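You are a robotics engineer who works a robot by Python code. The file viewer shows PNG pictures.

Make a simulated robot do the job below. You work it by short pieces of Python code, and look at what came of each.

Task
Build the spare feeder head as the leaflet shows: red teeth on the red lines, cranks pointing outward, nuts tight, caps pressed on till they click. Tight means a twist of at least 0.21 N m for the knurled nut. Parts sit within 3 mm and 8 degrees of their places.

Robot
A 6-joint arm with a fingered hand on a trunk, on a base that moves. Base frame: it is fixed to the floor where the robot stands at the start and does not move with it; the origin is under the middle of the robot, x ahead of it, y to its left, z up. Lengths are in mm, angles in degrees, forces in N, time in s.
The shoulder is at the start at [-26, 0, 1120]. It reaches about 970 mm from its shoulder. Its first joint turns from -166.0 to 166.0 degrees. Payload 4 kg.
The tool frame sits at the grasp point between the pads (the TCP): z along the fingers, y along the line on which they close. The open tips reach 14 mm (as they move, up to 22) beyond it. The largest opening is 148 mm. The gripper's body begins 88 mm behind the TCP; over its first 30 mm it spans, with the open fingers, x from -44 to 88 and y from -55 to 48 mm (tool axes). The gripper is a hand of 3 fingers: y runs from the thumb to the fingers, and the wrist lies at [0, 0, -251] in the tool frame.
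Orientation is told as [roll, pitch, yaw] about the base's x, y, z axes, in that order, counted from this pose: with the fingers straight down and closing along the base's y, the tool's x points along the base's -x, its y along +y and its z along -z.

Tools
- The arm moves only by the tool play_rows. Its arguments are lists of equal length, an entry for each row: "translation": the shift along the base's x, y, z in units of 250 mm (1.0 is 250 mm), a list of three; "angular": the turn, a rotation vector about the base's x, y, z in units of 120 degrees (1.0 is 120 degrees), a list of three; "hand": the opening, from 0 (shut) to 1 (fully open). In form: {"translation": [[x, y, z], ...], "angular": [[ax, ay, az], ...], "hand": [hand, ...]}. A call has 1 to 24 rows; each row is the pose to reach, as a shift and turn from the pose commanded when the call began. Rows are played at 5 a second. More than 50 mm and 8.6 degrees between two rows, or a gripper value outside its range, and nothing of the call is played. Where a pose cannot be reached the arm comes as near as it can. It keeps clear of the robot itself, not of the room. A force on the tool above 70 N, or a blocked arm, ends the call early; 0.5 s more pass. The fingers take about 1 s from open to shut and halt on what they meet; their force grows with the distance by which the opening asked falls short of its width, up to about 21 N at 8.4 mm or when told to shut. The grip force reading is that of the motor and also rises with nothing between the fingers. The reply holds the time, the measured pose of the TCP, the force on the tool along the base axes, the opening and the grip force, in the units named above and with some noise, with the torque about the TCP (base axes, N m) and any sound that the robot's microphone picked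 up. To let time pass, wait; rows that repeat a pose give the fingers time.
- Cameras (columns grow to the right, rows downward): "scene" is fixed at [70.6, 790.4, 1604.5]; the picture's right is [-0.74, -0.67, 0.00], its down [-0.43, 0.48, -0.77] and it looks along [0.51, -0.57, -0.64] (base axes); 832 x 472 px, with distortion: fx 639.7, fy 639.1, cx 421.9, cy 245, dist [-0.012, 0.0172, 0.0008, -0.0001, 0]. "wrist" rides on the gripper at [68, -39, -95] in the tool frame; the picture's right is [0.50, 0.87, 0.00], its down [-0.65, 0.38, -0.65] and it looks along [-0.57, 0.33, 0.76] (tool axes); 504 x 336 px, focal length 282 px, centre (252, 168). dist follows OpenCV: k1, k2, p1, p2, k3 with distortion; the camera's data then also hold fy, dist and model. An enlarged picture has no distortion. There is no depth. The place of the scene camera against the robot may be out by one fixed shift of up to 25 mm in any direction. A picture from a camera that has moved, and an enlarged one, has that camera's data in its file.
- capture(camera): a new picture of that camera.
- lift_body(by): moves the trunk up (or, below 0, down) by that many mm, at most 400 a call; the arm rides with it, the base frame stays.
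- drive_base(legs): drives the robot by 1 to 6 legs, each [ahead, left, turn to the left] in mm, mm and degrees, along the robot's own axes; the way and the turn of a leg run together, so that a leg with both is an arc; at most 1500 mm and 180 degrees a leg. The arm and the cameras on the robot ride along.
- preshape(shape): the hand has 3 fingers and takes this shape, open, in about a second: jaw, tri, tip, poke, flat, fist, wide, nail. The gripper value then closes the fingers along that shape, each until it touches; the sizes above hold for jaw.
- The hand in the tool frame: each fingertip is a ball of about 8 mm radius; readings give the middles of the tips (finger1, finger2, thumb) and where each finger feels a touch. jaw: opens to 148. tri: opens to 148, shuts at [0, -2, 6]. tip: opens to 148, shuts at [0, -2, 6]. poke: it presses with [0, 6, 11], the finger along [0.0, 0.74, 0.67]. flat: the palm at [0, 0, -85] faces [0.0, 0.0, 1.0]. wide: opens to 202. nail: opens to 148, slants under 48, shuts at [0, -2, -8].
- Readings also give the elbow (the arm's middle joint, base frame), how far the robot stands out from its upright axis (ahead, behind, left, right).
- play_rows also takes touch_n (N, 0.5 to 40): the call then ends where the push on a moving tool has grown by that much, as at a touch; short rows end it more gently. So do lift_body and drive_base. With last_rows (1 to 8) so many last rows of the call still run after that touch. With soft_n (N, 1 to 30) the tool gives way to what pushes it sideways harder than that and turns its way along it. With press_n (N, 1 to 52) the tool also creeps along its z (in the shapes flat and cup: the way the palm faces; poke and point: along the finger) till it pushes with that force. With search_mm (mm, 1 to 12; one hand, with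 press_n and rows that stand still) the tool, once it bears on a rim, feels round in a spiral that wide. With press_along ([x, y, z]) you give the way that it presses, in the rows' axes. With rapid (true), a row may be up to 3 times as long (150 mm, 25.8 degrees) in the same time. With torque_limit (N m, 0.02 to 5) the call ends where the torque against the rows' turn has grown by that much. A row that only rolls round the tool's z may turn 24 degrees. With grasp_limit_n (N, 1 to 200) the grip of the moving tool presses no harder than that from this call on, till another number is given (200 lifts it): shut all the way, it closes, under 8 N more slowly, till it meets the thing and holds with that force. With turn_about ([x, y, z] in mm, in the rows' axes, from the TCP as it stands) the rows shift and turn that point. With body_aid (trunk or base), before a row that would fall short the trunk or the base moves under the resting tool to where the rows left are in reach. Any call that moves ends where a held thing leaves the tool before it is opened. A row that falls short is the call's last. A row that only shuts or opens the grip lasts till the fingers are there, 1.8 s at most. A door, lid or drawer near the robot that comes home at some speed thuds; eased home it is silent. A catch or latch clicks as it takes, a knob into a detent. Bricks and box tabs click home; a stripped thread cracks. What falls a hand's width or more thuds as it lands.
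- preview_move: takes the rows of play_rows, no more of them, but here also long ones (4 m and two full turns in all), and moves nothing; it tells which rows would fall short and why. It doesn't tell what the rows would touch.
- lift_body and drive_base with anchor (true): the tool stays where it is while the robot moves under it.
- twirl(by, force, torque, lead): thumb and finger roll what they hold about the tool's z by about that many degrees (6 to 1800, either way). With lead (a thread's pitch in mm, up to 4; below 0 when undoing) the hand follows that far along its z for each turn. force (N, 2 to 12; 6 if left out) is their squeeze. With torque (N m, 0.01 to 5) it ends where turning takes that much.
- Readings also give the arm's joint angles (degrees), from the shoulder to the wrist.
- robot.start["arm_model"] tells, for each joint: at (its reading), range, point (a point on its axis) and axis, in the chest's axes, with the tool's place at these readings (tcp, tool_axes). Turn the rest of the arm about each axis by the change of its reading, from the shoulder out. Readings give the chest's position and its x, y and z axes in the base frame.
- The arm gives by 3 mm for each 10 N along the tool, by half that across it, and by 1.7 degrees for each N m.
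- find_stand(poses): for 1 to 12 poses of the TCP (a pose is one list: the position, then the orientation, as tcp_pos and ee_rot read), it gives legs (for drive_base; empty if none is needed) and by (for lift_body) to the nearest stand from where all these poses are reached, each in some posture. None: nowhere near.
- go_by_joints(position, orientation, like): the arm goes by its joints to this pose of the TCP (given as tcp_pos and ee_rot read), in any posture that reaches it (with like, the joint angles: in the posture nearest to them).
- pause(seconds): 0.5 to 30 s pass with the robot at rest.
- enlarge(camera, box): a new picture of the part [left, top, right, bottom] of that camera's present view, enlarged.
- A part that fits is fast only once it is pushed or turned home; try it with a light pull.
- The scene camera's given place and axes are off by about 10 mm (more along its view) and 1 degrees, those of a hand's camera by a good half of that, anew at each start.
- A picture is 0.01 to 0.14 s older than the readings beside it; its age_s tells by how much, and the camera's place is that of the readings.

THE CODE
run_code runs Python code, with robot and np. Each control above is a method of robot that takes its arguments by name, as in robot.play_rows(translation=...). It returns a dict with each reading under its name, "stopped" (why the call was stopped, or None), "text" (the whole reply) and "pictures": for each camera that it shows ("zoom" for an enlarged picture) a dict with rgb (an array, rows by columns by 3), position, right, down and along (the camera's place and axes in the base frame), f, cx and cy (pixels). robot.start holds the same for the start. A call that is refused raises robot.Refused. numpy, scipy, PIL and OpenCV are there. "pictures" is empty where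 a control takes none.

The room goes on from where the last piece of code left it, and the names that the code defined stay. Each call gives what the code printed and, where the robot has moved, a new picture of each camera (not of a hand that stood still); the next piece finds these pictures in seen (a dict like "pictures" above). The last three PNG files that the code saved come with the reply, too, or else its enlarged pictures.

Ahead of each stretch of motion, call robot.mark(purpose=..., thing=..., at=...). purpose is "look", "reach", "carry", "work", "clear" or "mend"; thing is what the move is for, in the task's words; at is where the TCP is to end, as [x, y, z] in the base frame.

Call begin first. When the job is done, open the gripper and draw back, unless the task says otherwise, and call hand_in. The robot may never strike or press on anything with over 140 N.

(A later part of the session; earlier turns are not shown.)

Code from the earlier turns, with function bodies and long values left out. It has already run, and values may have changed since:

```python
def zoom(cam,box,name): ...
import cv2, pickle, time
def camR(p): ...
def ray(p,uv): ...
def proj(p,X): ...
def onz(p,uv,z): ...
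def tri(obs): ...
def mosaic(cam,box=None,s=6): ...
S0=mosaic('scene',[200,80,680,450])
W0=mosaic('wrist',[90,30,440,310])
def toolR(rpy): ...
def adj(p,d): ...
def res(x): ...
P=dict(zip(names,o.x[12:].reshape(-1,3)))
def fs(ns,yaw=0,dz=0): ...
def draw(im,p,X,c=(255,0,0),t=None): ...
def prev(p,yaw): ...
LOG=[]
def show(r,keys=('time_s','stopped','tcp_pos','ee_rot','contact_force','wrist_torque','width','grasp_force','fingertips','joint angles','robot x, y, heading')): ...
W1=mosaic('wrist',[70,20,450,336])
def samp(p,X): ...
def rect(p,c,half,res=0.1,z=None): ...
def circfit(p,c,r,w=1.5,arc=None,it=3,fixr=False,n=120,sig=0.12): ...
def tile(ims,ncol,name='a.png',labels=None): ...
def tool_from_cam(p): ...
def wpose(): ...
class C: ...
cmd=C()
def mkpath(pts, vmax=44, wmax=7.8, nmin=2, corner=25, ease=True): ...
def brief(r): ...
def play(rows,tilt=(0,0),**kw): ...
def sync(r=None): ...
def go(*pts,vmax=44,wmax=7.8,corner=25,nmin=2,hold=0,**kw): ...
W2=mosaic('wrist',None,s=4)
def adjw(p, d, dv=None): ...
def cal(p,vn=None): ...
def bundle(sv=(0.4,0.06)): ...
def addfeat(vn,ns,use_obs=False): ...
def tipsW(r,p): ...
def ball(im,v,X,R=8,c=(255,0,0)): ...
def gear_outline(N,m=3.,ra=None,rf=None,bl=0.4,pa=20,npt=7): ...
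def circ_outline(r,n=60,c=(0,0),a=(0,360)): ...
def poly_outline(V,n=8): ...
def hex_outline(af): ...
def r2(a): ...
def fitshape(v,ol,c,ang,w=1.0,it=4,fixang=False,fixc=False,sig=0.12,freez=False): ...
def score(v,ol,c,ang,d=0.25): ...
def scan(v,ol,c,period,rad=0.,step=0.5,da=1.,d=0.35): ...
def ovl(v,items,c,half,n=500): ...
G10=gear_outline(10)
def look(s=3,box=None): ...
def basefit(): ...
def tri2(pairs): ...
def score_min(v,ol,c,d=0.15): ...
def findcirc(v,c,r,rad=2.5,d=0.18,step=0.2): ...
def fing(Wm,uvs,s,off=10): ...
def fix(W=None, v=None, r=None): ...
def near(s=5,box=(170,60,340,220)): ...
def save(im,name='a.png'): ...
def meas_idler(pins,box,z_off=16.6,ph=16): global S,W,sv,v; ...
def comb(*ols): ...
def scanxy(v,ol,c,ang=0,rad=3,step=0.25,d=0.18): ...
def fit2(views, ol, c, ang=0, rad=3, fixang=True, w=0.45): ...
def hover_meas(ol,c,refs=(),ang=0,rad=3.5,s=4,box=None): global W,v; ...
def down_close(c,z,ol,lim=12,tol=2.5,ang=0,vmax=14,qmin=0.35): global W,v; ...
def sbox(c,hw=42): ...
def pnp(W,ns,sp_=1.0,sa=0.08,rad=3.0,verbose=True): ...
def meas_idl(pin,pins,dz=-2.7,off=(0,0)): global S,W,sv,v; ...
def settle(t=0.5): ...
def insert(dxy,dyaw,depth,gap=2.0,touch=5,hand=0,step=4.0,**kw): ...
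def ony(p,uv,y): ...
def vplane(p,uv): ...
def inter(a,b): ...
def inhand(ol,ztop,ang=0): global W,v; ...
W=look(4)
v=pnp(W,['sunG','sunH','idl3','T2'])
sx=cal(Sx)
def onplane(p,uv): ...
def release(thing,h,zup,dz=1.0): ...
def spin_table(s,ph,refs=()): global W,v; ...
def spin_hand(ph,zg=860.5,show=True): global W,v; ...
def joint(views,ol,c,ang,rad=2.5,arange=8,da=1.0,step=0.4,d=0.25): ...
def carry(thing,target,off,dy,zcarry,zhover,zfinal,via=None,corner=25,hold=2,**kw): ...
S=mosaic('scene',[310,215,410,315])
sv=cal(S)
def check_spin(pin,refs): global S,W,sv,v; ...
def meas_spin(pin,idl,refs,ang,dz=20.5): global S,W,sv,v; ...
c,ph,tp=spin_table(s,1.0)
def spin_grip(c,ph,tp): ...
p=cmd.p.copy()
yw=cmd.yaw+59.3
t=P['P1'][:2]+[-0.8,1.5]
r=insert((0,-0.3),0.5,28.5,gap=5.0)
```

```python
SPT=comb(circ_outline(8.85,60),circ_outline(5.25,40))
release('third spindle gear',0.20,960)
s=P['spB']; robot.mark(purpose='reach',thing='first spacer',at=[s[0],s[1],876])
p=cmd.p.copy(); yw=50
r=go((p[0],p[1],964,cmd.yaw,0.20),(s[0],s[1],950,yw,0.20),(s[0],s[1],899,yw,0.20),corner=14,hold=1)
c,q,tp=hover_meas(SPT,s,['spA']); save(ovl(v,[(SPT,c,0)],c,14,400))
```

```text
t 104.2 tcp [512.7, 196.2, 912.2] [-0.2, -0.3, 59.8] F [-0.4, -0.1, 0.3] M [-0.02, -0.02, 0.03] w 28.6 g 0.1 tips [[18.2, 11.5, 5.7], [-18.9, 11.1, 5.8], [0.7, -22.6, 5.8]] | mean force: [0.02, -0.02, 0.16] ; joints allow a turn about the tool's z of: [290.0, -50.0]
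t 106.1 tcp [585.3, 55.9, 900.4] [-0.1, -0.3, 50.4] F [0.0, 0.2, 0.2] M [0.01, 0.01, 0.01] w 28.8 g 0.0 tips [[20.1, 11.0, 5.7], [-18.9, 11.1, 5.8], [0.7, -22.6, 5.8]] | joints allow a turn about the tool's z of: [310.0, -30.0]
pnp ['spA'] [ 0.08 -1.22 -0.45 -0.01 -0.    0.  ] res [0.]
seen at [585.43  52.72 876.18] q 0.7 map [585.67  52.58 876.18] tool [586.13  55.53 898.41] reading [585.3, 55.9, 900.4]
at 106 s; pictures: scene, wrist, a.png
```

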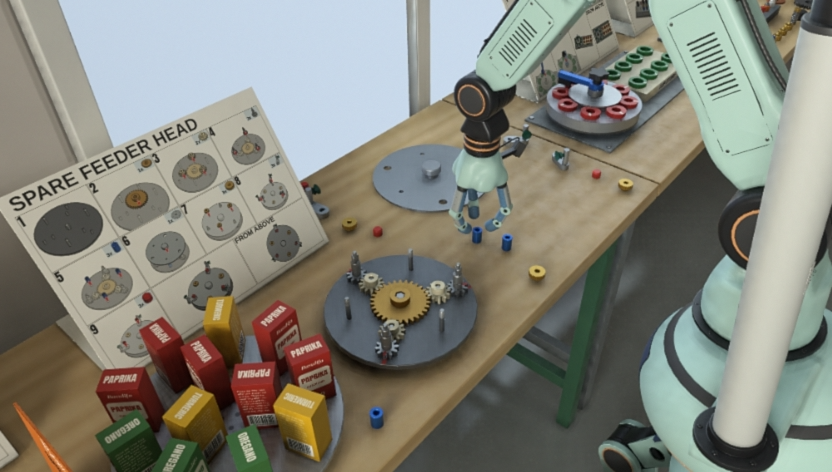

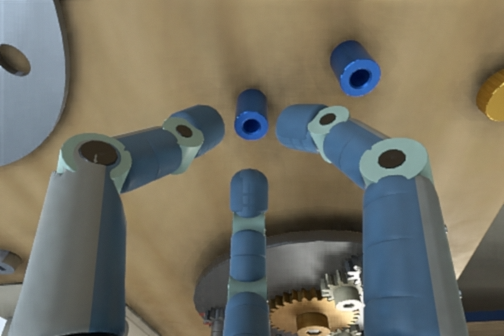

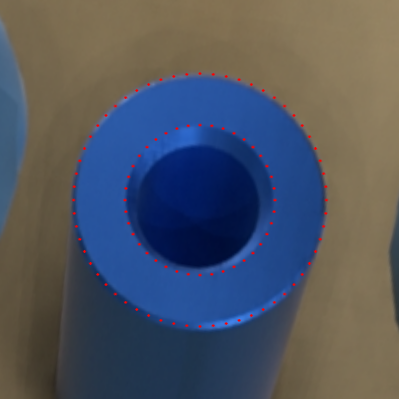

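```python
def down_close(c,z,ol,lim=7,tol=4.5,ang=0,vmax=14,qmin=0.35,yaw=None):
    global W,v
    r=go((c[0],c[1],z,cmd.yaw if yaw is None else yaw,cmd.hand),vmax=vmax,hold=1)
    W=near(); v=cal(W); tp,e=tool_from_cam(W); cc,_=scanxy(v,ol,np.array([tp[0],tp[1],c[2]]),ang,4.5); f_=fitshape(v,ol,cc,ang,w=0.45,fixang=True,sig=0.08)
    d=(f_[0]-tp)[:2]; print('before closing: tool',tp,'offset',d,'q',round(f_[2],2))
    if f_[2]<qmin or np.linalg.norm(d)>tol: save(W['rgb']); print('NOT CLOSED'); return None
    if np.linalg.norm(d)>2.3:
        p=cmd.p+[*(0.6*d),0]; r=play([(*p,cmd.yaw,cmd.hand),(*p,cmd.yaw,0.0)],grasp_limit_n=lim)
    else: r=play([(*cmd.p,cmd.yaw,0.0)],grasp_limit_n=lim)
    return inhand(ol,c[2],ang)
def side_circle(views,T,r,h):
    # lower rim of a cylinder under its top T, from the near-side arcs
    out=[]
    for vv in views:
        d=vv['position'][:2]-T[:2]; a=np.degrees(np.arctan2(d[1],d[0])); ol=circ_outline(r,40,a=(a-70,a+70))
        cc,_=scanxy(vv,ol,T-[0,0,h],0,2.0,0.2); f_=fitshape(vv,ol,cc,0,w=0.4,fixang=True,sig=0.08); out.append((f_[0]+np.r_[d/np.linalg.norm(d)*f_[3],0],f_[2],ol))
    return out
def meas_top(ol,target,refs,dz,rb=None,h=None):
    global W,S,v,sv
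    W=look(4); v=pnp(W,refs); tp=tool_from_cam(W)[0]+v['d'][:3]; S=mosaic('scene',sbox(tp-[0,0,12],52)); sv=cal(S)
    cc,_=scanxy(v,ol,np.array([tp[0],tp[1],tp[2]+dz]),0,4.5); zs=np.arange(-3.5,3.51,0.2)+cc[2]
    sc=[score_min(sv,ol,onz(v,proj(v,cc),z),0.2) for z in zs]; c0=onz(v,proj(v,cc),zs[int(np.argmax(sc))])
    T,e,qs=fit2([v,sv],ol,c0,rad=0.75); print('top',T,e,qs,'tool',tp); items=[[(ol,T,0)],[(ol,T,0)]]
    if rb:
        sc_=side_circle([v,sv],T,rb,h); print('bottom-top',[((b[0]-T)[:2],round(b[1],2)) for b in sc_])
        for i in (0,1): items[i].append((sc_[i][2],sc_[i][0],0))
    tile([ovl(vv,it,T-[0,0,(h or 0)/2],26,500) for vv,it in zip((v,sv),items)],2); print('need',np.array(target[:2])-T[:2]); return T
cmd.p=0.5*(tp+np.array(LOG[-1]['tcp_pos']))
g=down_close(c,876,SPT,yaw=28)
if g is not None:
    fix(W); r=carry('first spacer',P['T1']+[-0.7,1.5,0],g[0]-g[1],0,962,949,902,grasp_limit_n=11,corner=14)
    T=meas_top(SPT,P['T1'],['sunG','sunH','idl1','idl2','T2','T3'],0.3,9,25.7)
```

```text
t 107.5 tcp [584.3, 51.1, 876.0] [-0.2, -0.4, 28.3] F [0.0, 0.5, 0.5] M [-0.02, 0.0, -0.02] w 28.8 g 0.0 tips [[20.1, 11.0, 5.7], [-18.9, 11.1, 5.8], [0.7, -22.6, 5.8]] | joints allow a turn about the tool's z of: [280.0, -50.0]
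before closing: tool [586.7   50.77 874.52] offset [-1.26  1.66] q 0.76
t 108.9 tcp [584.1, 51.1, 876.3] [-0.2, -0.4, 28.4] F [-0.5, -0.4, -0.2] M [0.04, 0.02, 0.01] w 12.1 g 7.0 tips [[13.9, 6.9, 6.1], [-12.5, 7.1, 6.7], [-0.1, -12.7, 5.9]] | mean force: [-0.15, 0.13, 0.38] ; touch: [[7.3, 4.5, 6.1], [-6.3, 5.4, 5.7], [-0.2, -7.6, 5.9]] ; joints allow a turn about the tool's z of: [280.0, -50.0]
closed: tool [586.48  50.82 874.8 ] [-0.17 -0.26 28.4 ] offset [-1.58 -0.02  1.38] q 0.69
t 111.1 tcp [603.1, 209.7, 950.0] [-0.2, -0.4, 28.4] F [-0.5, 0.4, 0.2] M [0.02, -0.03, -0.02] w 12.6 g 11.0 tips [[12.7, 7.9, 5.8], [-12.5, 7.1, 6.7], [0.5, -12.2, 4.4]] | mean force: [0.1, 0.02, -0.32] ; touch: [[7.7, 6.2, 5.7], [-6.8, 5.2, 6.1], [0.4, -7.4, 5.1]] ; joints allow a turn about the tool's z of: [260.0, -80.0]
pnp ['sunG', 'sunH', 'idl1', 'idl2', 'T2'] [ 0.86 -2.55  0.04 -0.04  0.   -0.07] res [0.04 0.09 0.34 0.32 0.24]
top [604.25 210.76 950.01] [0.01 0.01] [(np.float64(0.0), np.float64(0.64), np.float64(-0.04)), (np.float64(-0.0), np.float64(0.7), np.float64(-0.01))] tool [605.26 209.7  949.1 ]
bottom-top [(array([ 0.23, -0.33]), np.float64(0.8)), (array([ 0.26, -0.62]), np.float64(0.85))]
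need [ 0.37 -1.31]
at 111 s; pictures: scene, wrist, a.png
```

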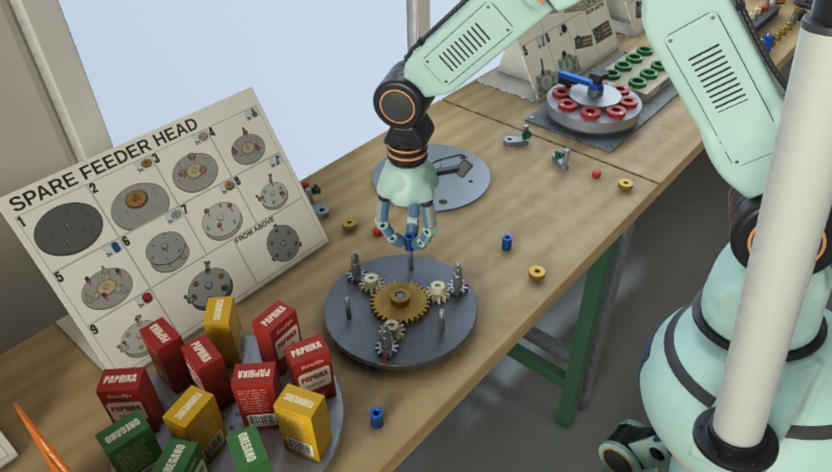

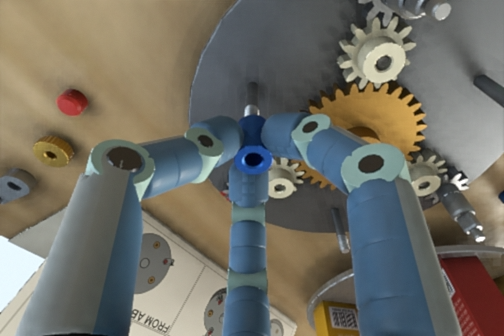

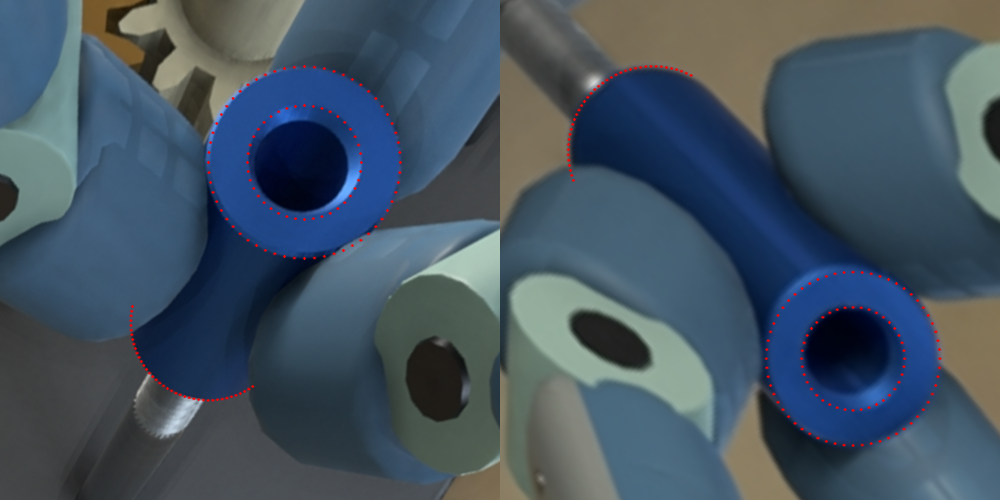

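```python
r=insert((0.1,-0.6),0,52.5,gap=4.0,step=5)
def check_top(ol,c0,refs):
    global W,S,v,sv
    W=look(4); v=pnp(W,refs); S=mosaic('scene',sbox(c0,48)); sv=cal(S); print(fit2([v,sv],ol,c0,rad=2),'want',c0); save(S['rgb'])
check_top(SPT,[*P['T1'][:2],901.6],['sunG','sunH','idl1','idl2','T2','T3'])
```

```text
t 114.4 tcp [605.6, 210.5, 901.4] [-0.2, -0.4, 28.4] F [-0.3, -0.1, 1.2] M [0.01, -0.02, -0.02] w 13.5 g 11.2 tips [[12.8, 6.4, 5.8], [-12.5, 7.1, 6.7], [-0.8, -12.7, 4.8]] | touch: [[8.4, 6.1, 6.3], [-7.4, 4.8, 5.6], [0.0, -6.2, 4.9]] ; joints allow a turn about the tool's z of: [260.0, -80.0] ; stopped in row 13: the force on the tool changed by as much as was asked; the commanded pose now lies on the row's line, as far along as the tool got
went down 48.6
pnp ['sunH', 'idl1', 'idl2'] [ 0.11 -0.69 -0.5  -0.03  0.07 -0.27] res [0.81 0.08 0.02]
(array([605.03, 209.49, 901.73]), array([0.09, 0.09]), [(np.float64(-0.0), np.float64(0.54), np.float64(0.07)), (np.float64(0.0), np.float64(0.59), np.float64(-0.04))]) want [np.float64(604.6206474685354), np.float64(209.45626950128755), 901.6]
at 114 s; pictures: scene, wrist, a.png
```

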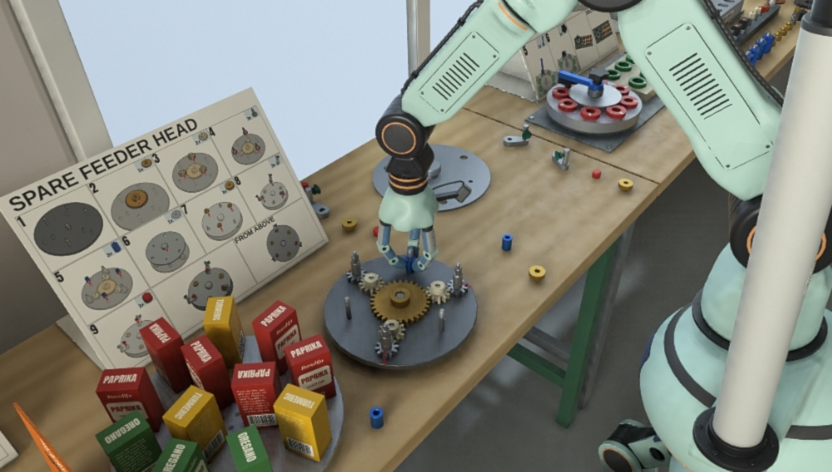

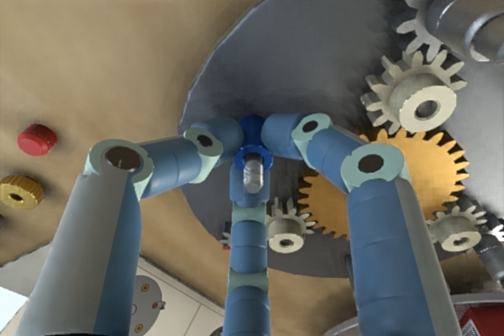

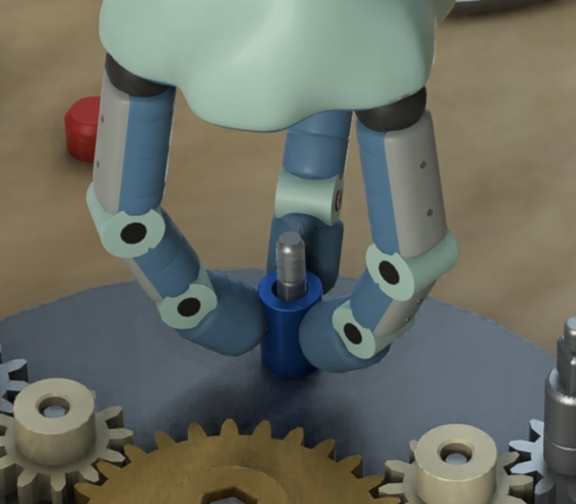

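```python
def goto_part(thing,s,zgrip,zhover,yw,h,zup,zmid=None,corner=14):
    robot.mark(purpose='reach',thing=thing,at=[float(s[0]),float(s[1]),float(zgrip)]); p=cmd.p.copy()
    return go((p[0],p[1],zup,cmd.yaw,cmd.hand),(s[0],s[1],zmid or zup,yw,h),(s[0],s[1],zhover,yw,h),corner=corner,hold=1)
release('first spacer',0.20,950)
s=P['spA']; r=goto_part('second spacer',s,876,899,28,0.21,954,945)
c,q,tp=hover_meas(SPT,s,[])
cmd.p=tp.copy()
g=down_close(c,875.5,SPT) if q>0.4 else None
if g is not None:
    fix(W); r=carry('second spacer',P['T2']+[-0.7,1.5,0],g[0]-g[1],0,966,949,902,grasp_limit_n=11,corner=14)
    T=meas_top(SPT,P['T2'],['sunG','sunH','idl3','idl2','spC'],0.6,9,25.7)
```

```text
t 115.4 tcp [605.7, 210.6, 900.9] [-0.2, -0.4, 28.4] F [-0.2, -0.2, 1.0] M [0.01, 0.03, 0.04] w 29.0 g 0.1 tips [[19.7, 12.0, 5.5], [-19.6, 11.5, 6.1], [-0.7, -22.5, 6.3]] | mean force: [0.06, -0.07, 0.85] ; joints allow a turn about the tool's z of: [260.0, -80.0]
t 117.5 tcp [532.3, 38.5, 900.5] [-0.3, -0.5, 28.0] F [-0.2, -0.7, 0.1] M [0.0, 0.01, 0.01] w 29.0 g 0.0 tips [[19.7, 12.0, 5.5], [-19.6, 11.5, 6.1], [-0.7, -22.5, 6.3]] | joints allow a turn about the tool's z of: [290.0, -50.0]
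seen at [533.08  36.88 876.19] q 0.7 map [532.28  34.61 876.19] tool [534.83  39.08 901.33] reading [532.3, 38.5, 900.5]
t 118.7 tcp [529.0, 32.7, 874.6] [-0.3, -0.5, 28.0] F [-0.6, 0.8, 0.3] M [-0.02, 0.01, -0.02] w 29.0 g 0.1 tips [[19.7, 12.0, 5.5], [-19.6, 11.5, 6.1], [-0.7, -22.5, 6.3]] | joints allow a turn about the tool's z of: [290.0, -50.0]
before closing: tool [530.39  34.01 874.39] offset [2.06 2.49] q 0.64
t 120.0 tcp [530.6, 35.8, 873.2] [-0.3, -0.5, 28.0] F [0.4, -0.2, 0.3] M [0.03, 0.01, 0.0] w 12.0 g 6.6 tips [[12.6, 7.3, 6.4], [-12.8, 6.7, 6.1], [0.0, -13.1, 6.1]] | touch: [[8.4, 5.3, 6.2], [-6.2, 5.9, 5.9], [-1.1, -8.1, 6.0]] ; joints allow a turn about the tool's z of: [290.0, -50.0]
closed: tool [532.   36.1 873.5] [-0.29 -0.34 27.87] offset [-1.11  0.93  2.69] q 0.72
t 123.0 tcp [602.7, 353.9, 949.5] [-0.3, -0.2, 27.9] F [0.3, 0.9, 0.0] M [0.0, 0.02, 0.01] w 13.1 g 10.7 tips [[12.6, 7.3, 6.4], [-12.3, 6.2, 6.2], [0.0, -12.2, 5.2]] | mean force: [-0.11, 0.23, -0.28] ; touch: [[8.6, 4.1, 6.1], [-7.0, 5.5, 6.3], [-0.3, -7.2, 5.3]] ; joints allow a turn about the tool's z of: [250.0, -90.0]
pnp ['idl3', 'idl2'] [ 0.36 -3.29  0.52 -0.01 -0.   -0.06] res [0.02 0.03]
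top [602.37 351.67 951.72] [0.14 0.14] [(np.float64(0.0), np.float64(0.64), np.float64(0.08)), (np.float64(0.0), np.float64(0.64), np.float64(-0.0))] tool [603.82 350.43 948.37]
bottom-top [(array([ 0.77, -0.08]), np.float64(0.68)), (array([ 0.41, -0.51]), np.float64(0.62))]
need [-0.41  2.66]
at 123 s; pictures: scene, wrist, a.png
```

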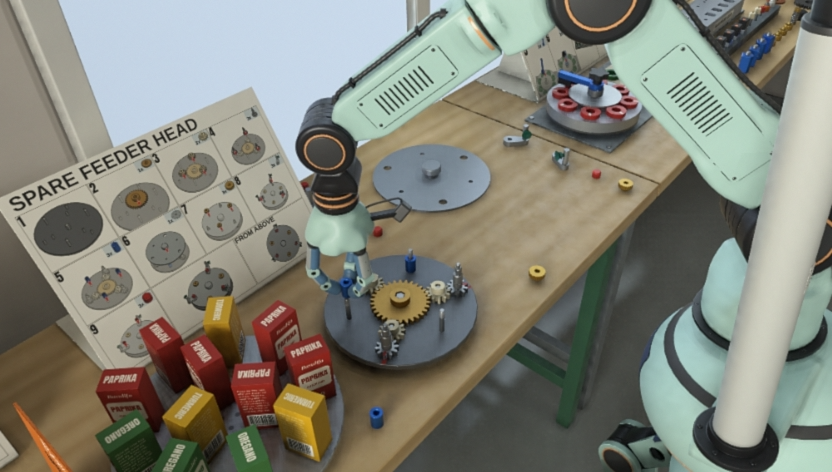

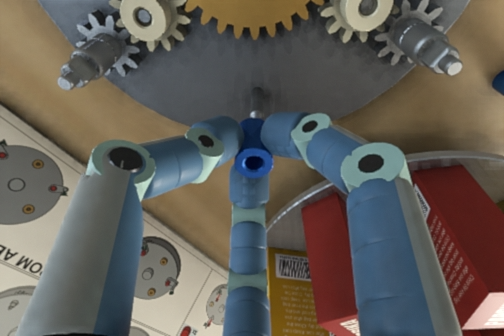

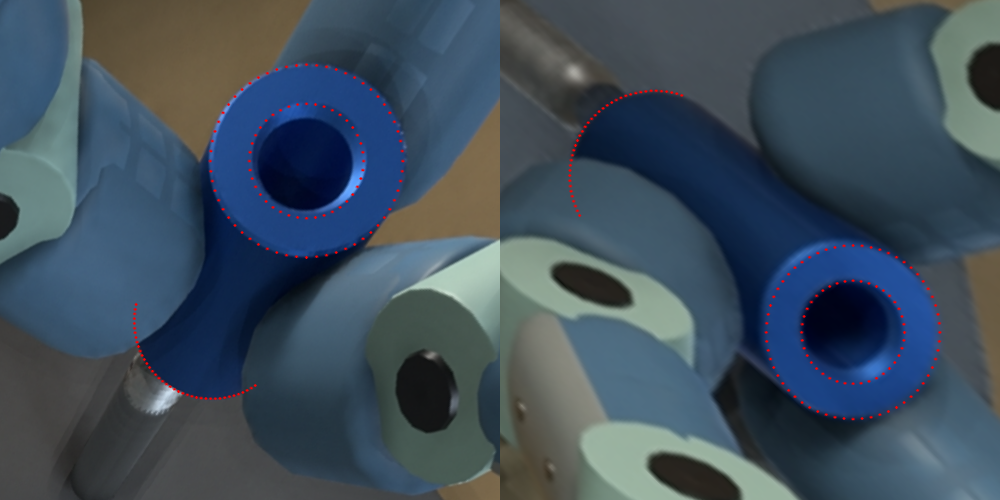

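```python
import re, ast
def cmdpose(r=None):
    r=r or LOG[-1]; acc=[]
    for s_ in (0,0.2,0.4,0.6,0.8):
        t=robot.preview_move(translation=[[s_/250]*3],angular=[[0,0,0]],hand=[cmd.hand])['text']
        acc.append(np.array(ast.literal_eval(t[t.index('[['):t.rindex(']]')+2]))-s_)
    return np.mean(acc,0).mean(0)-toolR(r['ee_rot'])@np.mean(r['fingertips'],0)
cp=cmdpose(); print(cp,LOG[-1]['tcp_pos'],np.array(LOG[-1]['tcp_pos'])-cp,cmd.p)
```

```text
[601.46 353.15 949.6 ] [602.7, 353.9, 949.5] [ 1.24  0.75 -0.1 ] [602.38 354.91 949.  ]
at 123 s; pictures: scene, wrist
```

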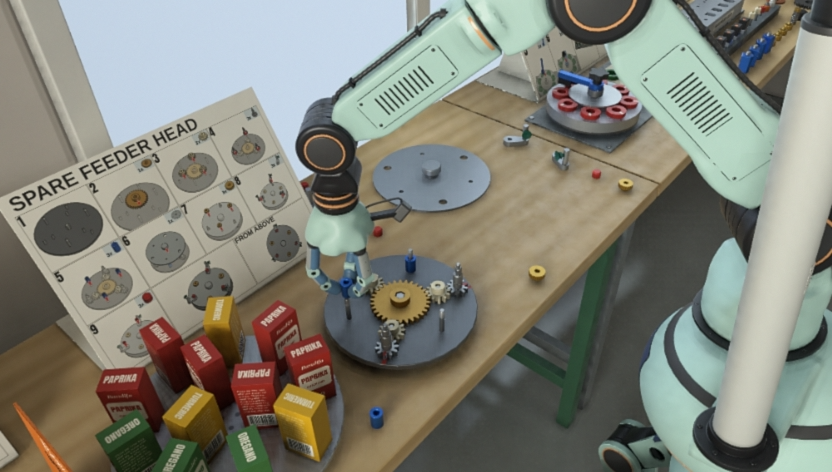

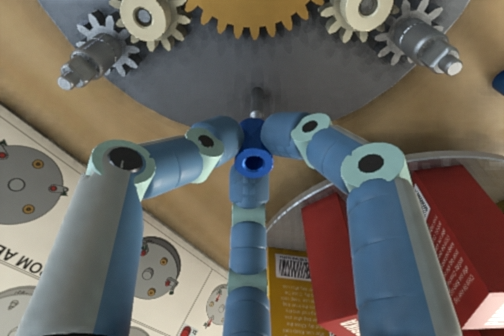

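```python
BIAS=[np.array([1.85,-1.25])]*4
def scatter():
    tp=tool_from_cam(W)[0]+v['d'][:3]; b=(tp-cmdpose())[:2]; e=b-np.mean(BIAS,0); BIAS.append(b); print('tool-cmd',b,'scatter',e); return e
e=scatter(); d=np.array([-1.0,3.0])+0.8*e
r=insert(d,0,54,gap=5.5,step=5)
check_top(SPT,[*P['T2'][:2],901.6],['sunG','idl3','idl2'])
```

```text
tool-cmd [ 2.36 -2.72] scatter [ 0.51 -1.47]
t 126.4 tcp [600.8, 354.5, 897.0] [-0.3, -0.4, 28.0] F [0.5, -1.8, 1.3] M [0.01, 0.0, 0.05] w 11.9 g 10.6 tips [[12.6, 7.3, 6.4], [-12.3, 6.2, 6.2], [-0.2, -12.7, 6.2]] | touch: [[7.8, 4.5, 6.3], [-7.8, 6.5, 5.3], [-0.3, -6.5, 5.9]] ; joints allow a turn about the tool's z of: [250.0, -90.0] ; stopped in row 13: the force on the tool changed by as much as was asked; the commanded pose now lies on the row's line, as far along as the tool got
went down 52.5
pnp ['idl3', 'idl2'] [ 1.29 -2.87  0.21 -0.01 -0.   -0.04] res [0.01 0.02]
(array([602.12, 354.49, 901.52]), array([0.11, 0.11]), [(np.float64(-0.0), np.float64(0.58), np.float64(0.05)), (np.float64(-0.0), np.float64(0.56), np.float64(-0.09))]) want [np.float64(601.9606494984597), np.float64(354.3351872749738), 901.6]
at 126 s; pictures: scene, wrist, a.png
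```

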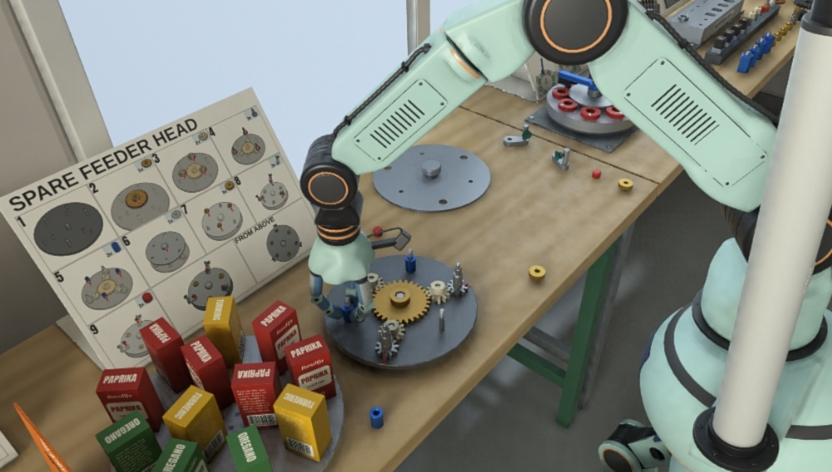

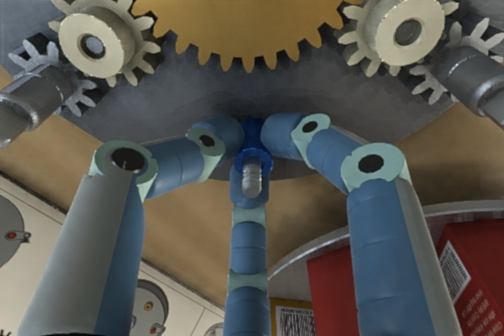

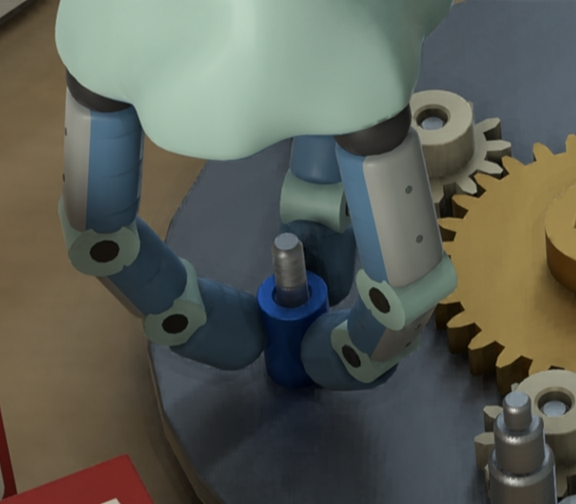

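```python
def mapbias(p): return np.array([1.0+0.003*p[1],-0.0045*p[1],-0.6])
def fix(W=None,v=None,r=None):
    r=r or LOG[-1]; cp=cmdpose(r); cmd.p=cp+mapbias(cp); e=tool_from_cam(wpose())[1]
    cmd.yaw=cmd.yaw+(0.5*(e[2]+r['ee_rot'][2] if abs(e[2]-r['ee_rot'][2])<5 else 2*e[2])-cmd.yaw+180)%360-180
    return cmd.p
release('second spacer',0.20,960); print(cmd.p)
s=P['spC']; robot.mark(purpose='reach',thing='third spacer',at=[s[0],s[1],876]); p=cmd.p.copy()
r=go((p[0],p[1],975,cmd.yaw,0.2),(490,390,985,65,0.19),(s[0],s[1],975,80,0.19),(s[0],s[1],945,80,0.19),corner=22,hold=1)
c,q,tp=hover_meas(SPT,s,[]); save(cv2.resize(W['rgb'],None,fx=0.75,fy=0.75))
```

```text
t 127.7 tcp [600.0, 355.9, 897.9] [-0.3, -0.4, 28.0] F [-0.2, 0.2, 0.4] M [0.02, 0.0, 0.01] w 29.8 g 0.0 tips [[20.7, 11.4, 5.9], [-19.8, 11.2, 6.2], [0.6, -23.5, 6.1]] | mean force: [0.54, -0.4, 0.99] ; joints allow a turn about the tool's z of: [250.0, -90.0]
[603.71 353.51 897.  ]
t 130.2 tcp [449.0, 450.6, 945.8] [-0.1, 0.1, 79.9] F [-0.5, 0.5, -0.1] M [0.0, -0.04, 0.03] w 29.7 g 0.1 tips [[20.7, 11.4, 5.9], [-19.0, 11.8, 5.7], [0.6, -23.5, 6.1]] | joints allow a turn about the tool's z of: [280.0, -60.0]
seen at [448.2  451.73 876.19] q 0.75 map [449.23 449.89 876.19] tool [449.46 451.6  944.95] reading [449.0, 450.6, 945.8]
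at 130 s; pictures: scene, wrist, a.png
```

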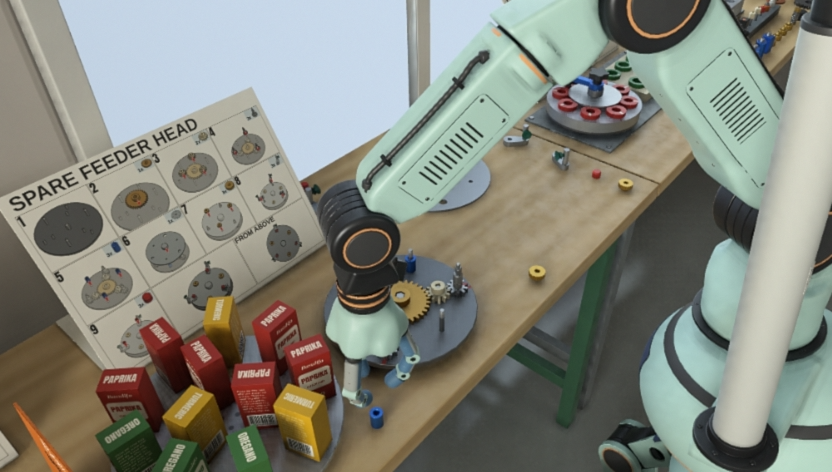

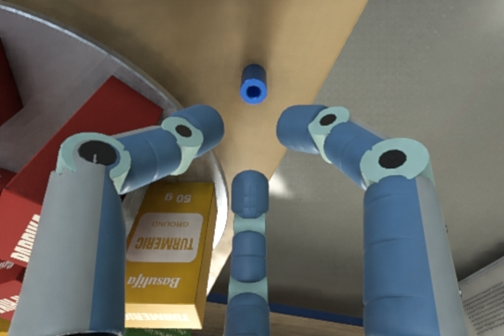

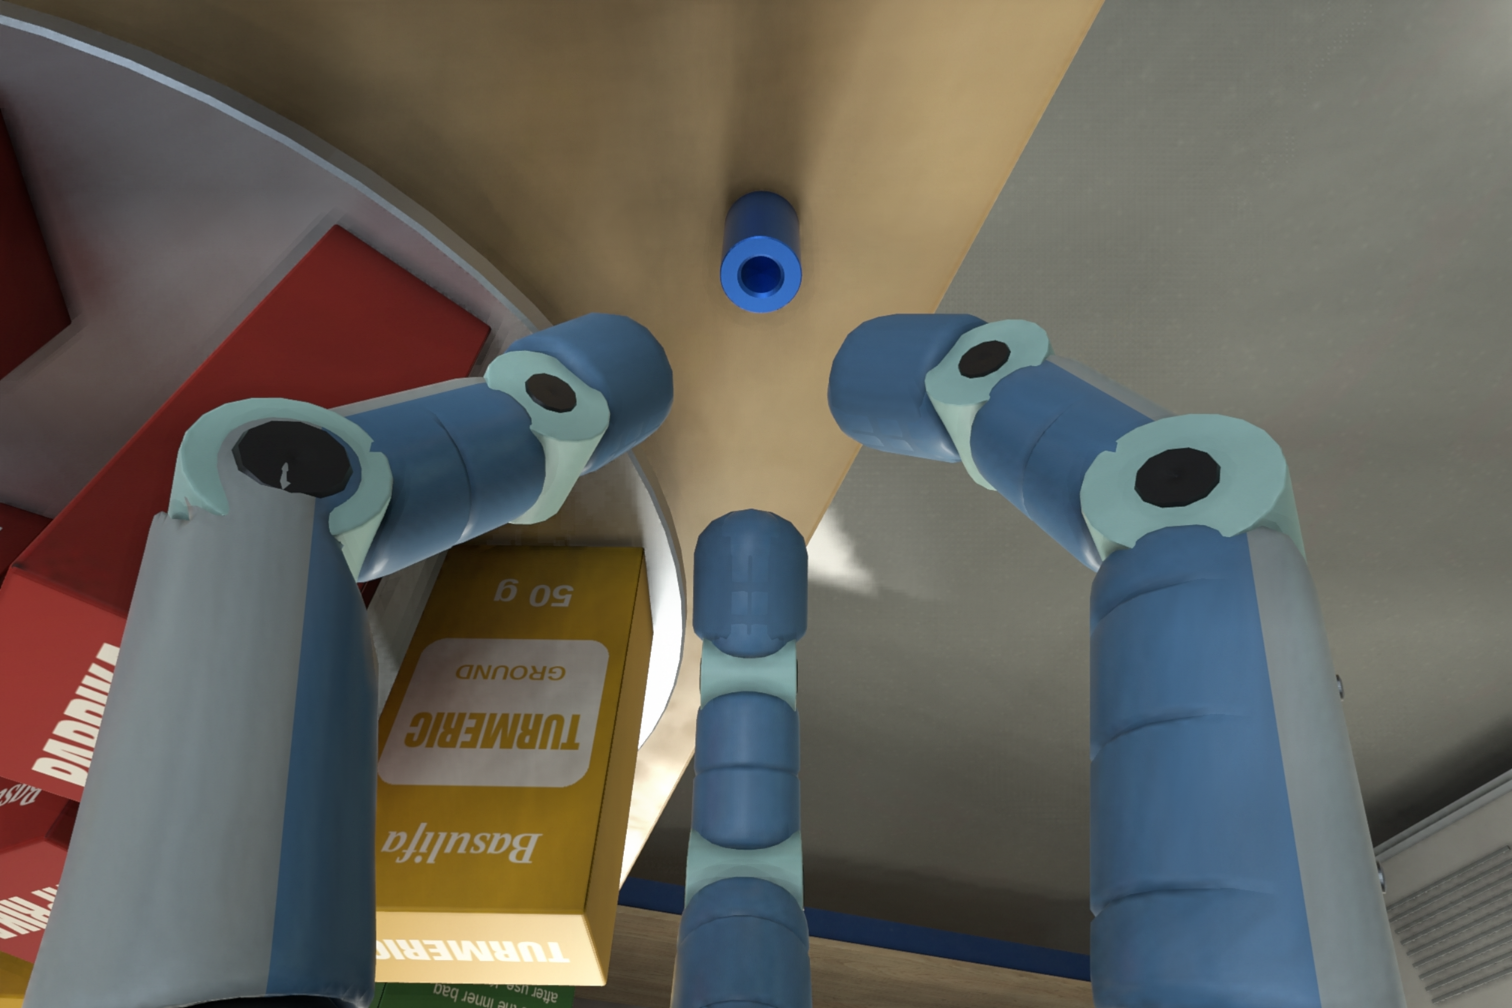

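```python
BX_={}
for nm,a,b in (('turT',(584,913),(1298,1265)),('turB',(643,548),(1328,1447)),('turT2',(606,986),(1245,1353)),('papB',(492,327),(1346,1262)),('papT',(12,568),(1283,1017))):
    BX_[nm]=tri([(v,np.array(a)/0.75),(sx,b)]); print(nm,BX_[nm])
def fingerpts(p,yaw,w):
    rt=w/2+8; prof=np.array([(rt,-6),(rt+11,16),(39+w*0.45,41),(34,88)]); out=[]
    for a in (30,150,270):
        u=np.array([np.cos(np.radians(a+yaw)),np.sin(np.radians(a+yaw)),0])
        for i in range(3):
            for t in np.linspace(0,1,8): q=prof[i]*(1-t)+prof[i+1]*t; out.append(np.array(p)+u*q[0]+[0,0,q[1]])
    return np.array(out)
def segd(Q,a,b):
    a,b=np.array(a[:2]),np.array(b[:2]); t=np.clip((Q[:,:2]-a)@(b-a)/((b-a)@(b-a)),0,1); return np.linalg.norm(Q[:,:2]-a-t[:,None]*(b-a),axis=1)
for yw in (70,80,90):
    Q=fingerpts([448.5,451,876],yw,30); Q=Q[Q[:,2]>872]
    print(yw,'pap',segd(Q,BX_['papB'][0],BX_['papT'][0]).min()-12,'tur',segd(Q,BX_['turT'][0],BX_['turT2'][0]).min()-12)
rim=np.array([onz(v,np.array(u)/0.75,886) for u in [(0,15),(200,98),(400,213),(520,312),(640,465),(682,600),(660,720)]]); print(rim)
```

```text
turT (array([452.95, 522.93, 983.99]), [np.float64(0.049763271325434864), np.float64(0.049763271325409385)])
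turB (array([452.56, 524.54, 892.12]), [np.float64(0.28235630463296363), np.float64(0.28235630463298894)])
turT2 (array([441.59, 553.19, 984.28]), [np.float64(0.027114056556972525), np.float64(0.027114056556876417)])
papB (array([498.73, 473.41, 893.99]), [np.float64(0.2453787633607819), np.float64(0.24537876336079642)])
papT (array([528.87, 461.48, 984.23]), [np.float64(0.1364868907893185), np.float64(0.1364868907893802)])
70 pap 25.86368522036871 tur 12.354145483336055
80 pap 16.772940992949664 tur 19.821200490955505
90 pap 8.002894894018514 tur 28.53173774672615
[[587.27 448.23 886.  ]
 [556.04 450.57 886.  ]
 [520.43 459.65 886.  ]
 [494.67 472.79 886.  ]
 [460.01 503.77 886.  ]
 [436.22 546.5  886.  ]
 [425.96 604.39 886.  ]]
at 130 s; pictures: none, as the robot has not moved
```

```python
d=(c-tp)[:2]; tgt=0.5*(cmd.p[:2]+d)+0.5*P['spC'][:2]; print(cmd.p,d,tgt)
g=down_close(np.array([*tgt,876.19]),876,SPT,yaw=78,vmax=24)
if g is not None:
    fix(); r=carry('third spacer',P['T3'],g[0]-g[1],-38,968,949,902,via=[(455,400,968,cmd.yaw-8,0)],grasp_limit_n=11,corner=14)
    T=meas_top(SPT,P['T3'],['sunG','sunH','idl3','idl1','idl2'],0.6,9,25.7); e=scatter()
```

```text
[449.23 449.89 945.  ] [-1.26  0.14] [448.61 449.96]
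t 131.6 tcp [446.6, 451.7, 875.6] [-0.3, -0.3, 77.8] F [-0.4, -0.4, 0.3] M [-0.03, 0.0, 0.0] w 29.7 g 0.1 tips [[20.7, 11.4, 5.9], [-19.0, 11.8, 5.7], [0.6, -23.5, 6.1]] | joints allow a turn about the tool's z of: [270.0, -60.0]
before closing: tool [446.87 451.98 876.59] offset [0.78 0.71] q 0.85
t 133.1 tcp [446.4, 451.7, 875.6] [-0.3, -0.2, 77.8] F [0.4, -0.5, -0.2] M [0.01, -0.01, 0.03] w 14.3 g 7.4 tips [[13.2, 7.0, 5.2], [-12.0, 6.2, 6.0], [-0.4, -13.5, 4.5]] | mean force: [0.06, -0.12, 0.11] ; touch: [[8.2, 5.7, 5.3], [-6.4, 3.8, 6.1], [-0.2, -7.6, 4.1]] ; joints allow a turn about the tool's z of: [270.0, -60.0]
closed: tool [446.68 451.98 876.58] [-0.25 -0.21 77.77] offset [-0.91  0.83 -0.39] q 0.82
t 135.5 tcp [473.7, 279.7, 952.0] [0.0, 0.0, 39.9] F [0.7, 0.5, -0.4] M [-0.01, 0.0, -0.02] w 14.1 g 11.0 tips [[13.2, 7.0, 5.2], [-12.0, 6.2, 6.0], [-0.3, -12.9, 4.8]] | mean force: [-0.18, 0.32, -0.31] ; touch: [[8.5, 4.6, 4.8], [-6.6, 3.8, 6.5], [-0.2, -8.4, 5.6]] ; joints allow a turn about the tool's z of: [250.0, -80.0]
pnp ['idl3', 'idl1', 'idl2'] [-0.03 -1.51 -1.74 -0.04 -0.32 -0.31] res [0.05 0.07 0.07]
top [474.93 278.66 952.01] [0.21 0.21] [(np.float64(0.0), np.float64(0.66), np.float64(-0.19)), (np.float64(0.0), np.float64(0.77), np.float64(-0.13))] tool [474.77 279.33 949.45]
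bottom-top [(array([-0.11,  0.04]), np.float64(0.82)), (array([ 0.25, -0.2 ]), np.float64(0.98))]
need [2.87 1.08]
tool-cmd [-0.73 -1.25] scatter [-2.68  0.29]
at 136 s; pictures: scene, wrist, a.png
```

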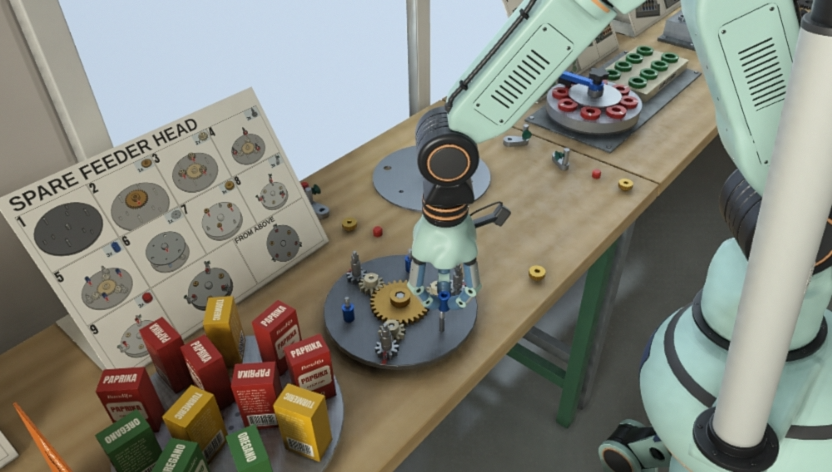

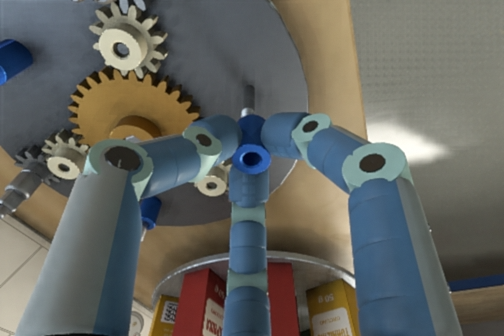

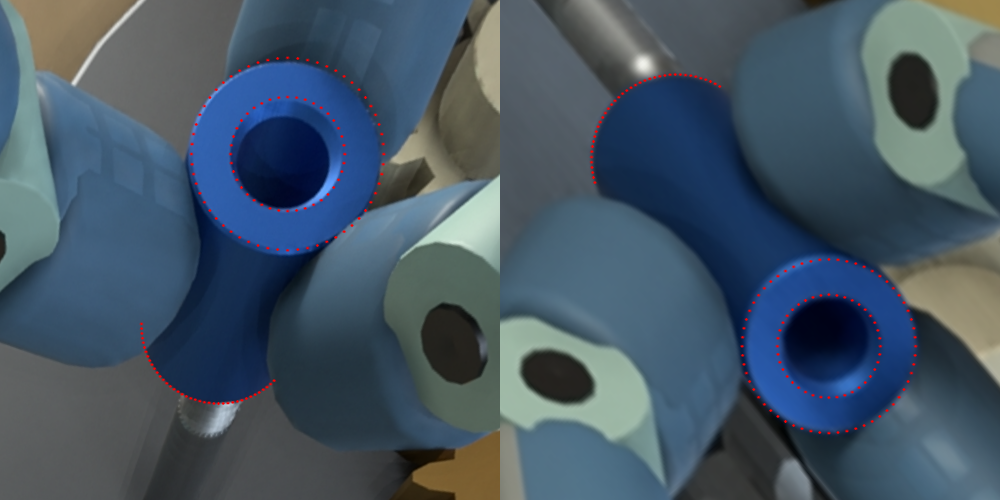

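```python
r=insert((1.1,1.2),0,54,gap=6,step=5)
check_top(SPT,[*P['T3'][:2],901.6],['sunG','idl3','idl2','idl1'])
```

```text
t 138.8 tcp [476.4, 281.1, 900.1] [0.0, 0.0, 39.9] F [0.4, -0.9, 1.6] M [-0.02, 0.02, 0.0] w 14.6 g 10.9 tips [[12.9, 8.6, 5.3], [-12.1, 5.3, 5.1], [-0.3, -12.9, 4.8]] | touch: [[8.7, 5.4, 5.1], [-7.2, 4.3, 4.9], [-0.1, -8.3, 5.3]] ; joints allow a turn about the tool's z of: [250.0, -90.0] ; stopped in row 13: the force on the tool changed by as much as was asked; the commanded pose now lies on the row's line, as far along as the tool got
went down 51.9
pnp ['sunG', 'idl3', 'idl2', 'idl1'] [-0.01 -1.95 -0.74 -0.   -0.21 -0.34] res [0.09 0.04 0.06 0.03]
(array([477.53, 280.24, 902.12]), array([0.02, 0.02]), [(np.float64(0.0), np.float64(0.7), np.float64(-0.16)), (np.float64(-0.0), np.float64(0.61), np.float64(-0.1))]) want [np.float64(477.8033981583355), np.float64(279.73443037329577), 901.6]
at 139 s; pictures: scene, wrist, a.png
```

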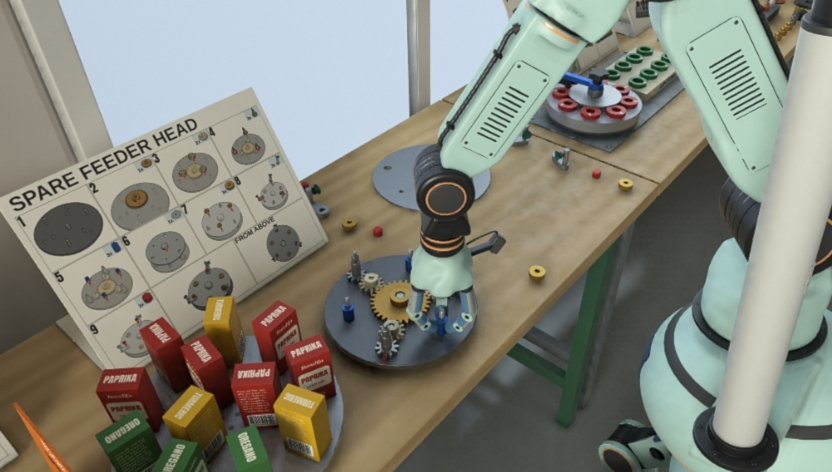

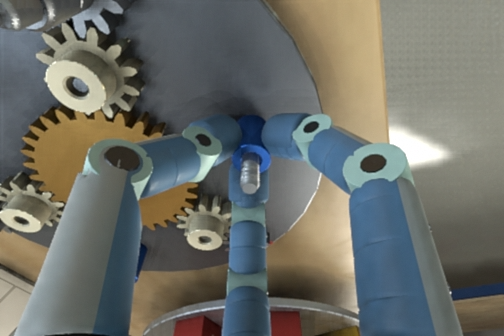

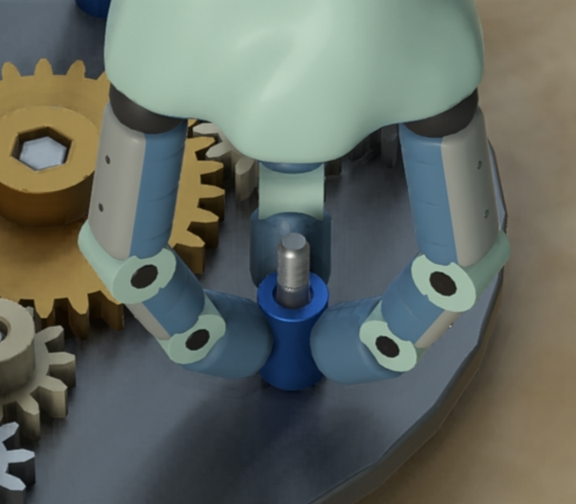

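```python
HN=['H1','H2','H3','h1','h2','h3']
cc=np.mean([P[n] for n in HN],0); print(cc,[ (n,round(np.linalg.norm((P[n]-cc)[:2]),2),round(np.degrees(np.arctan2(*(P[n]-cc)[1::-1])),2)) for n in HN])
def side(vv,c,z0,z1,hw,res=0.1):
    d=np.array(c)-vv['position']; a=np.array([d[1],-d[0],0]); a/=np.linalg.norm(a)
    zs=np.arange(z1,z0,-res); us=np.arange(-hw,hw,res)
    X=np.array([c[0],c[1],0])+us[None,:,None]*a+zs[:,None,None]*np.array([0,0,1.]); im=samp(vv,X).astype(np.uint8).copy()
    for z in range(int(np.ceil(z0/5)*5),int(z1),5): cv2.line(im,(0,int((z1-z)/res)),(20,int((z1-z)/res)),(255,0,0)); cv2.putText(im,str(z),(22,int((z1-z)/res)+4),0,0.4,(255,0,0))
    for u in range(-int(hw/5)*5,int(hw),5): cv2.line(im,(int((u+hw)/res),0),(int((u+hw)/res),12),(255,0,0))
    print('tan elev',-d[2]/np.linalg.norm(d[:2])); return im
tile([side(cal(S0),cc,835,900,27),side(cal(W0,'W0'),cc,835,900,27),side(cal(W2,'W2'),cc,835,900,27)],3)
T,e,qs=fit2([cal(S0),cal(W1,'W1')],circ_outline(17.5),[cc[0],cc[1],879.6],rad=1.5,w=1.0); print(T,e,qs)
```

```text
[782.83 -48.81 855.56] [('H1', np.float64(96.25), np.float64(-95.37)), ('H2', np.float64(96.22), np.float64(144.54)), ('H3', np.float64(96.1), np.float64(24.59)), ('h1', np.float64(83.56), np.float64(-155.39)), ('h2', np.float64(83.7), np.float64(84.62)), ('h3', np.float64(83.64), np.float64(-35.46))]
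tan elev 0.6764729644378672
tan elev 0.7686821731983795
tan elev 0.5485716048153365
[782.96 -48.9  880.28] [0.04 0.04] [(np.float64(-0.0), np.float64(0.55), np.float64(0.89)), (np.float64(-0.0), np.float64(0.68), np.float64(0.98))]
at 139 s; pictures: a.png
```

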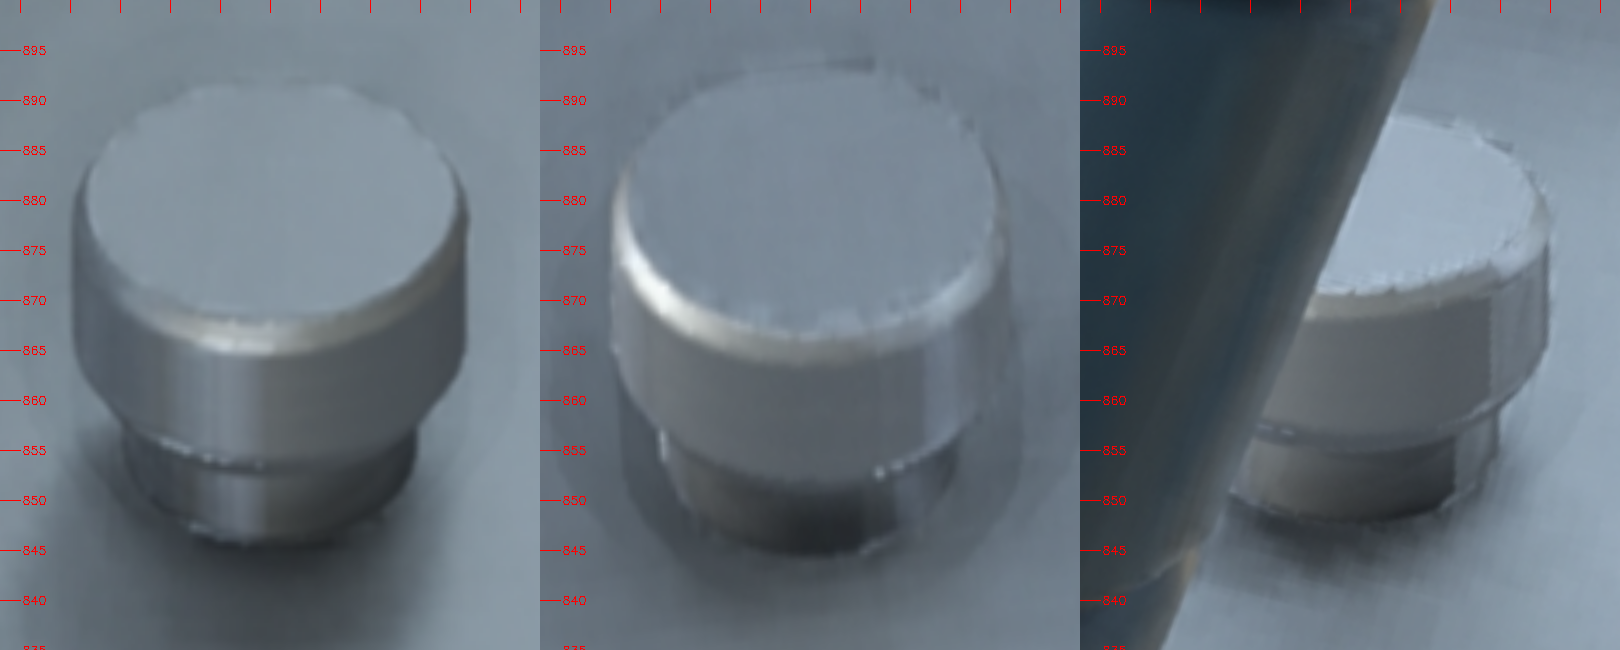

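```python
release('third spacer',0.20,960)
KN=circ_outline(18.4); s=np.array([782.85,-48.82,880.2]); P['knob']=s
robot.mark(purpose='reach',thing='cover plate',at=[s[0],s[1],871.5]); p=cmd.p.copy()
r=go((p[0],p[1],966,cmd.yaw,0.2),(600,130,966,35,0.3),(s[0],s[1],945,30,0.38),(s[0],s[1],902,30,0.38),corner=20,hold=1)
W=look(4); v=pnp(W,HN+['capB','nutC'][1:]); tp=tool_from_cam(W)[0]+v['d'][:3]; print(tp,cmd.p)
Sg=mosaic('scene',[320,235,490,375]); sg=cal(Sg); ims=[]
for pin,idl,a in (('P1','I1',241),('P2','I2',1),('P3','I3',121)):
    c2,a2=scan(sg,G10,np.array([*P[pin][:2],885.9]),(a-8,a+8),0.6,0.3,1); f_=fitshape(sg,G10,c2,a2,w=0.5); t_=findcirc(sg,np.array([*P[pin][:2],933.4]),2.6,2.5); print(pin,(f_[0]-P[pin])[:2],round(f_[1],1),round(f_[2],2),'tip',(t_[0]-P[pin])[:2],t_[2])
    ims.append(ovl(sg,[(G10,f_[0],f_[1])],f_[0],26,330))
tile(ims,3,'b.png'); save(Sg['rgb'])
```

```text
t 139.8 tcp [476.1, 282.5, 900.1] [0.0, 0.0, 39.9] F [-0.4, -0.1, -0.1] M [0.0, 0.04, -0.02] w 31.3 g 0.2 tips [[20.6, 12.6, 4.7], [-20.1, 12.0, 6.7], [-0.2, -23.0, 6.4]] | mean force: [0.53, -0.63, 1.17] ; joints allow a turn about the tool's z of: [250.0, -90.0]
t 143.0 tcp [780.9, -47.0, 903.4] [-0.2, -0.3, 30.1] F [-0.8, -0.2, 0.3] M [-0.04, -0.03, 0.01] w 56.5 g 0.0 tips [[31.2, 18.0, 6.4], [-31.0, 18.2, 6.6], [0.5, -36.5, 5.4]] | joints allow a turn about the tool's z of: [300.0, -40.0]
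pnp ['H3', 'h2', 'h3'] [-1.63 -1.24 -0.15 -0.   -0.02  0.  ] res [0.03 0.02 0.02]
[780.51 -46.45 903.23] [782.85 -48.82 902.  ]
P1 [-0.31  0.08] 240.4 0.64 tip [-0.05 -0.17] 0.9166666666666666
P2 [0.3  0.19] -0.2 0.61 tip [0.59 0.04] 0.825
P3 [ 0.15 -0.17] 120.3 0.72 tip [ 0.39 -0.31] 0.9
at 143 s; pictures: scene, wrist, b.png, a.png
```

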